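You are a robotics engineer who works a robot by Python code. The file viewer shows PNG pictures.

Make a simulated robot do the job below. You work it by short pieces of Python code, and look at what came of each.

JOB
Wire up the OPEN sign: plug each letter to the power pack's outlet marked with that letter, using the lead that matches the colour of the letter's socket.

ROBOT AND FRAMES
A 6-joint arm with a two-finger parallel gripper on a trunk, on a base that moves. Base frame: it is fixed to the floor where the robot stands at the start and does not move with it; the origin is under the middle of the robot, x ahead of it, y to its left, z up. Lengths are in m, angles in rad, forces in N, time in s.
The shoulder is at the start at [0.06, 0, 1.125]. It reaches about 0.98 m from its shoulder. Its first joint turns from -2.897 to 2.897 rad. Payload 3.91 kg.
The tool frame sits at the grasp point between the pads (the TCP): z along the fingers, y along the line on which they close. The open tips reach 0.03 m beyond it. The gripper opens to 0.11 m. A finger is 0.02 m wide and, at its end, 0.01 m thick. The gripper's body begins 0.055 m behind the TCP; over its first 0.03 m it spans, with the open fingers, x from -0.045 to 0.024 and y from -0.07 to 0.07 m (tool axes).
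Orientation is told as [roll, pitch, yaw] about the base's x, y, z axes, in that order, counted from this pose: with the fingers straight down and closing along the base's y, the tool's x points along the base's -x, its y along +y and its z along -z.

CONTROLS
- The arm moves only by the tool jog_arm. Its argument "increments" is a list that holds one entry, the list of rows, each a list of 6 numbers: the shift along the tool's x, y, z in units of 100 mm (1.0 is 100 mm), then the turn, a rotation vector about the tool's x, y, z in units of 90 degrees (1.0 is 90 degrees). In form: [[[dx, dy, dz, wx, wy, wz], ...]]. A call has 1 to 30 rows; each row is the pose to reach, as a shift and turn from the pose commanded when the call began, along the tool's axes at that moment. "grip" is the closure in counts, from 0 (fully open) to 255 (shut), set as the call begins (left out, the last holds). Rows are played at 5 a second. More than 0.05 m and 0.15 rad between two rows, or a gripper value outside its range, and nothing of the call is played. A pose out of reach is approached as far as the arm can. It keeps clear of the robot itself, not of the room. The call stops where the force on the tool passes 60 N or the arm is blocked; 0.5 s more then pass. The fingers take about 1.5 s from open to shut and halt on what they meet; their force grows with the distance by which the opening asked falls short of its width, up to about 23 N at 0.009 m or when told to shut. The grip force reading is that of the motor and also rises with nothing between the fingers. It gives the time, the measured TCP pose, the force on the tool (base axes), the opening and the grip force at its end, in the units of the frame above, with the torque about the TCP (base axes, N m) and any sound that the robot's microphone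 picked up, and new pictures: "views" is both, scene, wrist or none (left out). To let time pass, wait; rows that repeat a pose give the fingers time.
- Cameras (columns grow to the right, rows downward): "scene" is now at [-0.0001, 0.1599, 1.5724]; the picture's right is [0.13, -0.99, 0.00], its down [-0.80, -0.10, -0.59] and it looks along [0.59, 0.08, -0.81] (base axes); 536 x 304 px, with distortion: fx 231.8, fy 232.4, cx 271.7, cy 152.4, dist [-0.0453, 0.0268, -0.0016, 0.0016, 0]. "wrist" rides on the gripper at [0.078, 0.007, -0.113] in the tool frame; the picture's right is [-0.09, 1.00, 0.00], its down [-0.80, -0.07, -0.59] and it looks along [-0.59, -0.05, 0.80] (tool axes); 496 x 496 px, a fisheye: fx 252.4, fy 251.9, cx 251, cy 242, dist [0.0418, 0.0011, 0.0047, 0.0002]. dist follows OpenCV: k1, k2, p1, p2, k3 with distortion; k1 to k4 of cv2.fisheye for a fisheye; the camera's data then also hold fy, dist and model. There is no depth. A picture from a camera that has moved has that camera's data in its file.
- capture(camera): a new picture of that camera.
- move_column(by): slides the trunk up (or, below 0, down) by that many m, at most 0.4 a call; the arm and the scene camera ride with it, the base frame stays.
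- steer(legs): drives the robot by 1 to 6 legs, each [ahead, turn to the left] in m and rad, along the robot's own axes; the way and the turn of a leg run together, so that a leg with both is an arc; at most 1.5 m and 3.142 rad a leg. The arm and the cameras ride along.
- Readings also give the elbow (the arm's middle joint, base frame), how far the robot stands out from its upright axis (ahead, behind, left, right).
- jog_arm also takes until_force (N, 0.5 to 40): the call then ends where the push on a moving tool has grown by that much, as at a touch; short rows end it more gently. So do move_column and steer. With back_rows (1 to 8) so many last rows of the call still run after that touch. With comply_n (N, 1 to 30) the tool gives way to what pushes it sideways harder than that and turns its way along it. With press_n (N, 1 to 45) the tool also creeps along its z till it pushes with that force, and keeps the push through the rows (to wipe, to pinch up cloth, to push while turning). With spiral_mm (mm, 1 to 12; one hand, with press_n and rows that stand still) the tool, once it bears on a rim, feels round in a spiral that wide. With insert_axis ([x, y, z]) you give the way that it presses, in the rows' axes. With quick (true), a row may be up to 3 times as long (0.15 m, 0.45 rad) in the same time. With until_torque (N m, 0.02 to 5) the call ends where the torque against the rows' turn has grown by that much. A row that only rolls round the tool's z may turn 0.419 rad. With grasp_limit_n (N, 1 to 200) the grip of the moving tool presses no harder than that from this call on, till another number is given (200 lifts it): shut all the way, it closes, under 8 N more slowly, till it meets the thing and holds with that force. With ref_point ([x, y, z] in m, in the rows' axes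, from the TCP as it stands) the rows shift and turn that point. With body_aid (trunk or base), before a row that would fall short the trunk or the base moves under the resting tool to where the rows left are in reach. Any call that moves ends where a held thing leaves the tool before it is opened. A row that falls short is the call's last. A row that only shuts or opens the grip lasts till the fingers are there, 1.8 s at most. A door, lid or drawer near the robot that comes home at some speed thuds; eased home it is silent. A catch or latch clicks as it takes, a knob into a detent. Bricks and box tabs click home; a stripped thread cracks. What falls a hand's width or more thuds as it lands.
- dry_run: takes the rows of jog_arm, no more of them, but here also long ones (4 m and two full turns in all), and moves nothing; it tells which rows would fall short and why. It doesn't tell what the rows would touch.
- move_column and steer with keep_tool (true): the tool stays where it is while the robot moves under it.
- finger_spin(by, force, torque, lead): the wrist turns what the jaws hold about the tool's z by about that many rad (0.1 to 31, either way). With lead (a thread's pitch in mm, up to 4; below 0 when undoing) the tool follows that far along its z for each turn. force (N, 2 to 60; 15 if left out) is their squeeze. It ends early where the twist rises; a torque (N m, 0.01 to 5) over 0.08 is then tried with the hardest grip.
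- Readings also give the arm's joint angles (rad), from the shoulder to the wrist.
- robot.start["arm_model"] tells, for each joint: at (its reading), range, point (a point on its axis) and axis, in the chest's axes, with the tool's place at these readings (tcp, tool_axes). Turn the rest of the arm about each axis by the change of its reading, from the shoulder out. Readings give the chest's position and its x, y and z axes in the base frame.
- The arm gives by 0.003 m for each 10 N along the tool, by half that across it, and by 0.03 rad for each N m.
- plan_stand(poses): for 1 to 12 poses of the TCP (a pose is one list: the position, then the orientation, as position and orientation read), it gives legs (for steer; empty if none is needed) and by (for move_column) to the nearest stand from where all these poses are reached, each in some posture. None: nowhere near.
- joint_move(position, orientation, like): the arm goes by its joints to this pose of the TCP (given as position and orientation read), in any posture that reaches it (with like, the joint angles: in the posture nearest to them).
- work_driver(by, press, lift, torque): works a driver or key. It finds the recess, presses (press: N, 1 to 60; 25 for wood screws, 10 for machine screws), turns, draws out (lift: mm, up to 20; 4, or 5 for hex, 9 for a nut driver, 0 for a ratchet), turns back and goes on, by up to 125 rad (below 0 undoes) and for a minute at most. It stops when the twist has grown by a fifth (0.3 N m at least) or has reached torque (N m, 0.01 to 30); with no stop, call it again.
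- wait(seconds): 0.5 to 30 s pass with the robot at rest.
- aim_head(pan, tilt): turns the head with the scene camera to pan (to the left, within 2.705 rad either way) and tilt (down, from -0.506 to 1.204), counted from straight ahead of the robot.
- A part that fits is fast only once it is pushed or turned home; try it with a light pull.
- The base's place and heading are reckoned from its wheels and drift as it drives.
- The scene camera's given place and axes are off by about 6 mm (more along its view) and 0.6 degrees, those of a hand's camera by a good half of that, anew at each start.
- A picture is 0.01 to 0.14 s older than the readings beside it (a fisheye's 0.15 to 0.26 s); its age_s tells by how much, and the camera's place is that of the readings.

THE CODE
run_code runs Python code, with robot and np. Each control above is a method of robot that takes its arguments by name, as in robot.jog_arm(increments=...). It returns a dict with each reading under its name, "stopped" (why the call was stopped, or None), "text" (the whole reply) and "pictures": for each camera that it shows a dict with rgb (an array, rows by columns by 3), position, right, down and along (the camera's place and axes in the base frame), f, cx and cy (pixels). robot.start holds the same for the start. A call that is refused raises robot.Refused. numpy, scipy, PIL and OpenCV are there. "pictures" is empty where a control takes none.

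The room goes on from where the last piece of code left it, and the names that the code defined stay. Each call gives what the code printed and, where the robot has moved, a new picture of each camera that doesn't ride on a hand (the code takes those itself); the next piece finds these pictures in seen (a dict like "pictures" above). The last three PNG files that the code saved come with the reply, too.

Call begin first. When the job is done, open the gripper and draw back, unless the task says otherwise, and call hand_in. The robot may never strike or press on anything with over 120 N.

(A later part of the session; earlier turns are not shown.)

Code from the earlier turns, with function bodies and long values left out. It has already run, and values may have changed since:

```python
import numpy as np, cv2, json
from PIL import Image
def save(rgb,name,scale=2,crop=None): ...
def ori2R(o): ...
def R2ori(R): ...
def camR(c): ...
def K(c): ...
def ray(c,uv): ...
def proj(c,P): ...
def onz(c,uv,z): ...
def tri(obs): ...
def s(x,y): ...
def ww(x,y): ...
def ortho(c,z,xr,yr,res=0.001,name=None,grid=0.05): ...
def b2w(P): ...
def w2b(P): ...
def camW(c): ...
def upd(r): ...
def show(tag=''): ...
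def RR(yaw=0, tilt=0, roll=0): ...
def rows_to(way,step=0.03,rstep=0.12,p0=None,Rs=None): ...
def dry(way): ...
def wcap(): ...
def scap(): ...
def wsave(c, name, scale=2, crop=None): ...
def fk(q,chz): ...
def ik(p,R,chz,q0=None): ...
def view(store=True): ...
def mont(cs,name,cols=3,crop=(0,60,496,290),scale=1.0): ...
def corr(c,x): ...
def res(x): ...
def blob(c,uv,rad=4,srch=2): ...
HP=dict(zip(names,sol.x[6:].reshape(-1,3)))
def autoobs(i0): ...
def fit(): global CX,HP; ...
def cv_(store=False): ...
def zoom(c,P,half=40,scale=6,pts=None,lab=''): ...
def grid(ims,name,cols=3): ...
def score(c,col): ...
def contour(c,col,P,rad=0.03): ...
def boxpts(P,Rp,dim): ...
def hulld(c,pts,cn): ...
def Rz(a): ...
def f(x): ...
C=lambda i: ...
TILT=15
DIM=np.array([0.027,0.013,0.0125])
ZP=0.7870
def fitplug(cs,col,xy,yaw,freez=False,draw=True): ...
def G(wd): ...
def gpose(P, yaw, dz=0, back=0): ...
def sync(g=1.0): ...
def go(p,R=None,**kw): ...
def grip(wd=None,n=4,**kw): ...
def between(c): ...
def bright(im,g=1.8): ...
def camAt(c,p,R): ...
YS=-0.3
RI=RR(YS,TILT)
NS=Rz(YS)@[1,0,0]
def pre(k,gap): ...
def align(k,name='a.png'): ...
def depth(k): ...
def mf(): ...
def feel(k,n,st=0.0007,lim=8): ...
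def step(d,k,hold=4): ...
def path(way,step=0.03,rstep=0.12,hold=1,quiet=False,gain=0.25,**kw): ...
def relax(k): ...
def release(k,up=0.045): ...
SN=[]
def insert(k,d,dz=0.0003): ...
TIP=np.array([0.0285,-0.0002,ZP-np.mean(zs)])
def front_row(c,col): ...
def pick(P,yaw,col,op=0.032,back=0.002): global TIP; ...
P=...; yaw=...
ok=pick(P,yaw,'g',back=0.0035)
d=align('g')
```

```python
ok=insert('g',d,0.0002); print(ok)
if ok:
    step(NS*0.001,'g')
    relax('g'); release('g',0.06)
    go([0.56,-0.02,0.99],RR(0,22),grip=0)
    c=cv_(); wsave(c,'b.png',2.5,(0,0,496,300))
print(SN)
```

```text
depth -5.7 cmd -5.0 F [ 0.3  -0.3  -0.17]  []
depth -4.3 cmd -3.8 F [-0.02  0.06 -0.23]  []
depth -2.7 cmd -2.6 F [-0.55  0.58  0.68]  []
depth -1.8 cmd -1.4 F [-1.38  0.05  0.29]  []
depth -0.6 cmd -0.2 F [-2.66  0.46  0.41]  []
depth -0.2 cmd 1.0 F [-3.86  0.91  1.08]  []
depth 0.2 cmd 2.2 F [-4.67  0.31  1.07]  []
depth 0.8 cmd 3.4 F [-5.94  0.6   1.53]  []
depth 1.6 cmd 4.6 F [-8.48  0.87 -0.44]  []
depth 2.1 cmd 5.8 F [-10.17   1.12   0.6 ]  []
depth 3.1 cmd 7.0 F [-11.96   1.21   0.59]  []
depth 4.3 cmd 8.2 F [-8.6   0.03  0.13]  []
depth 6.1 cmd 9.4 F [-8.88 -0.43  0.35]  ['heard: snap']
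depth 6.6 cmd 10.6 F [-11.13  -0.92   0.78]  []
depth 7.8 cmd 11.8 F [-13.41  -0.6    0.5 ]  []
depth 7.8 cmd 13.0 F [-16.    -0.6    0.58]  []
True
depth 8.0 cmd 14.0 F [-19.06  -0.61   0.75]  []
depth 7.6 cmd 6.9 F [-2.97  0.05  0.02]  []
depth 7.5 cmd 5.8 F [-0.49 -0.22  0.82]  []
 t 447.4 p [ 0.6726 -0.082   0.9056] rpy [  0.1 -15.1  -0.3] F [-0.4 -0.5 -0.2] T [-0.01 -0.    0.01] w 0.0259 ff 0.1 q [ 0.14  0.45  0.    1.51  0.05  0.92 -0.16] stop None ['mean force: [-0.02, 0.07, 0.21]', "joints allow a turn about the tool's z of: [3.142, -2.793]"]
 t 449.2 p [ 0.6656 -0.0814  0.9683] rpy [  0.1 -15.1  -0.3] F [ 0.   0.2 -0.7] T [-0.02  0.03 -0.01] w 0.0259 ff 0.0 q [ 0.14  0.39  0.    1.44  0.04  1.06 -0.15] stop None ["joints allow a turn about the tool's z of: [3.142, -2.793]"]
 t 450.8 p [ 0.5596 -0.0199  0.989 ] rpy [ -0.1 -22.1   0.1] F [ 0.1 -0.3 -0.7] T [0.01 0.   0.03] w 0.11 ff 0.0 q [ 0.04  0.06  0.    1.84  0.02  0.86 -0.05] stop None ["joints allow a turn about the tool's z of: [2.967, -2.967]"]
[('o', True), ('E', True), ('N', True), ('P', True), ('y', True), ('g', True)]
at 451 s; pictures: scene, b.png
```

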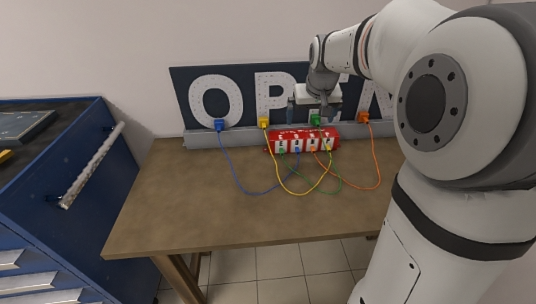

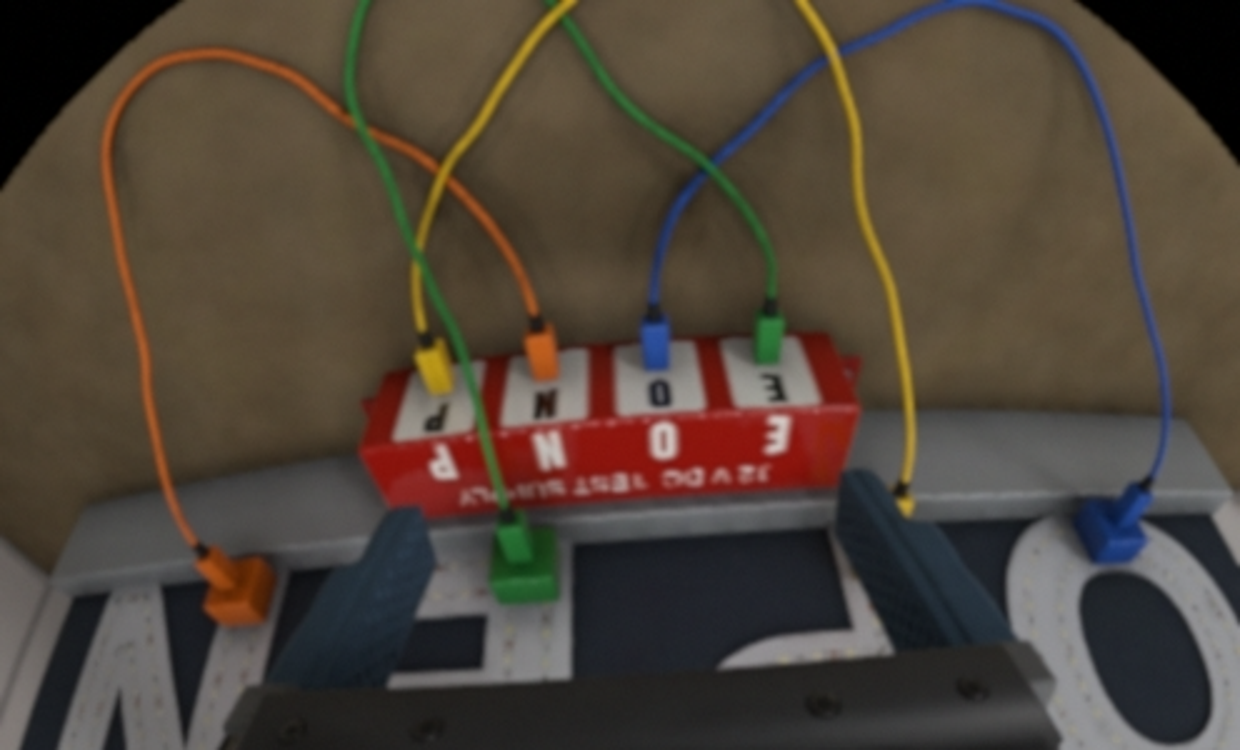

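```python
tiles=[]
def chk(c,k):
    Pc=HP[k]-NS*(0.002+0.0135)
    pts=np.vstack([boxpts(Pc,Rz(YS),DIM)[[1,3,5,7]],Pc-NS*0.0235])
    tiles.append(bright(zoom(c,Pc,36,5,pts,k),1.3))
for pp,R,ks in [([0.61,0.20,0.95],RR(50,8),['b']),([0.61,0.05,0.95],RR(50,8),['y','E']),([0.61,-0.03,0.95],RR(-50,8),['g','N','P']),([0.61,-0.20,0.95],RR(-50,8),['o']),([0.60,-0.03,0.94],RR(55,5),['O'])]:
    r=go(pp,R,quiet=True,step=0.02)
    if r['stopped']: break
    c=cv_()
    for k in ks: chk(c,k)
grid(tiles,'a.png',4)
go([0.48,-0.05,1.02],RR(0,10))
```

```text
t 470.5 p [ 0.4793 -0.0494  1.0201] rpy [ 0.2 -9.9 -0. ] F [-1.1  0.3  0.4] T [-0.   -0.02  0.01] w 0.11 ff 0.1 q [ 0.13 -0.05  0.    1.85  0.03  1.18 -0.14] stop None ["joints allow a turn about the tool's z of: [3.142, -2.793]"]
at 471 s; pictures: scene, a.png
```

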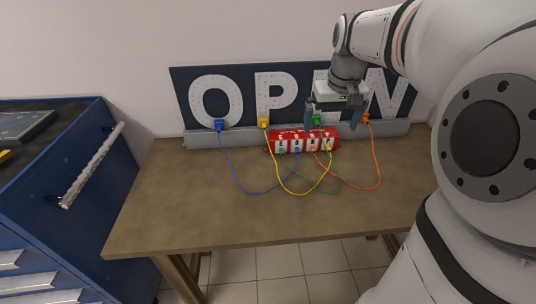

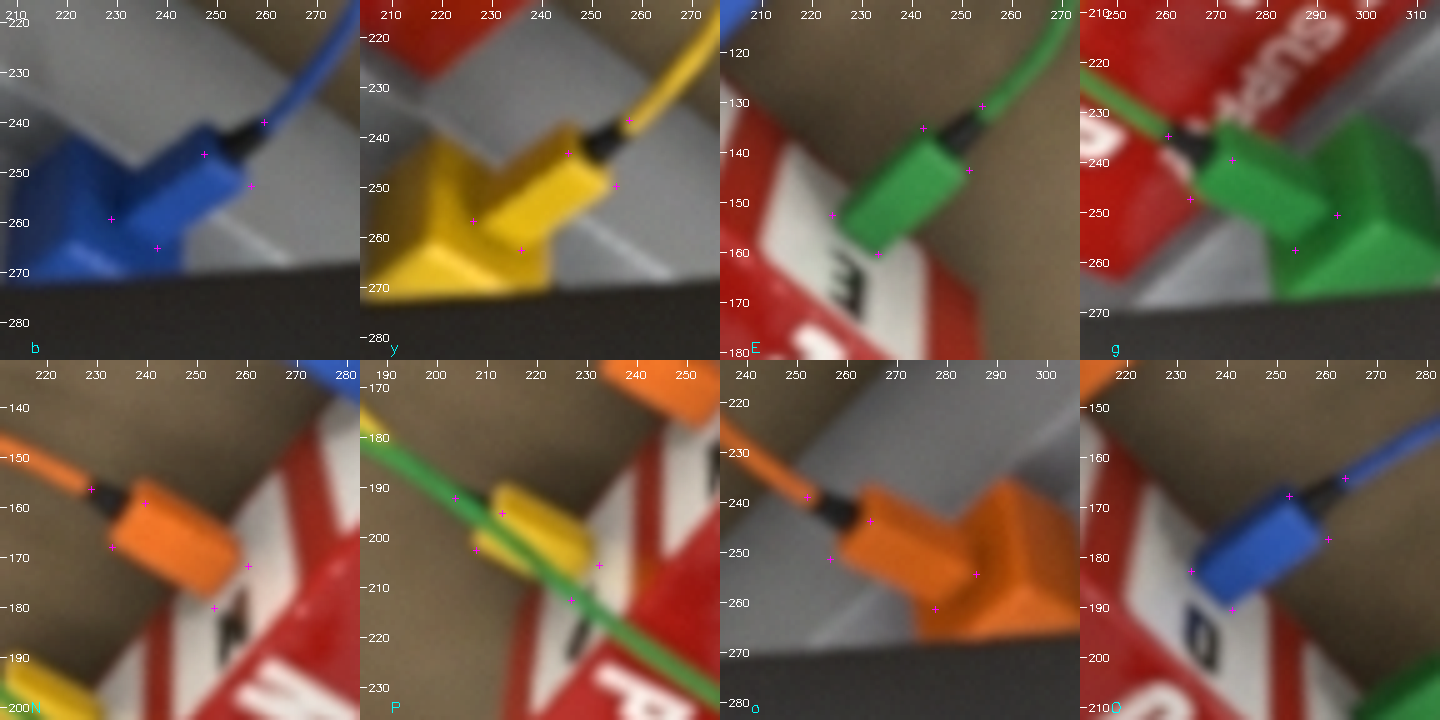

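```python
go([0.46,-0.02,1.03],RR(0,22))
upd(robot.wait(seconds=3)); show()
c=cv_()
Image.fromarray(c['rgb'][:290][::-1,::-1].copy()).resize((1240,725),Image.BICUBIC).save('a.png')
```

```text
t 471.6 p [ 0.4584 -0.0214  1.0283] rpy [  0.1 -22.1   0.1] F [-0.1 -0.3  0.3] T [ 0.03 -0.01  0.  ] w 0.11 ff 0.0 q [ 0.06 -0.21  0.    2.01  0.03  0.96 -0.07] stop None ["joints allow a turn about the tool's z of: [2.967, -2.793]"]
 t 474.6 p [ 0.4587 -0.0217  1.0282] rpy [  0.1 -22.1   0.1] F [ 0.2 -0.7  0.8] T [ 0.01 -0.    0.02] w 0.11 ff 0.1 q [ 0.06 -0.21  0.    2.01  0.03  0.96 -0.07] stop None ['mean force: [0.15, -0.11, -0.05]']
at 475 s; pictures: scene, a.png
```

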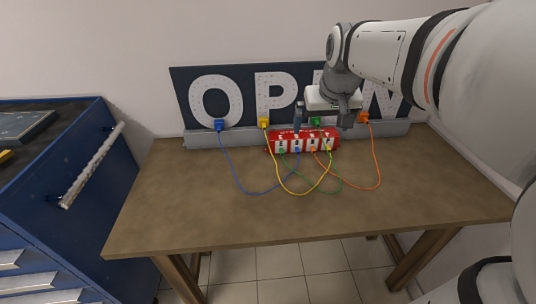

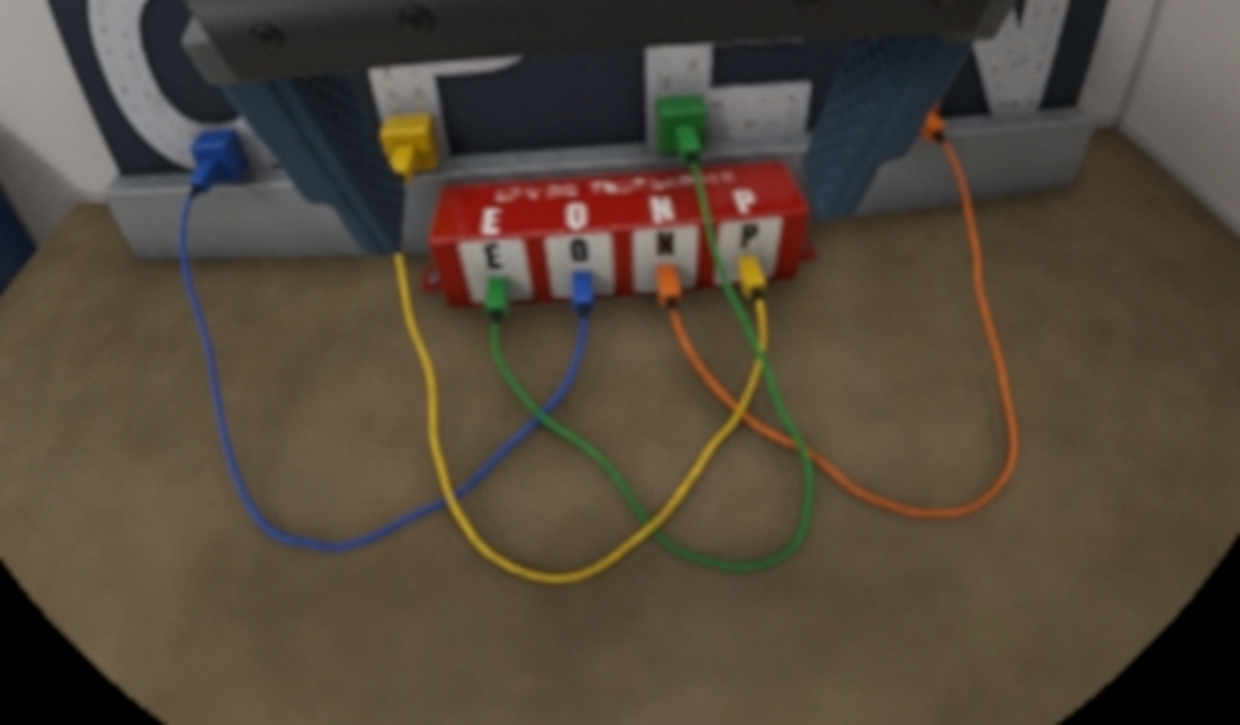

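Request:
hand_in()

```text
Handed in.
```

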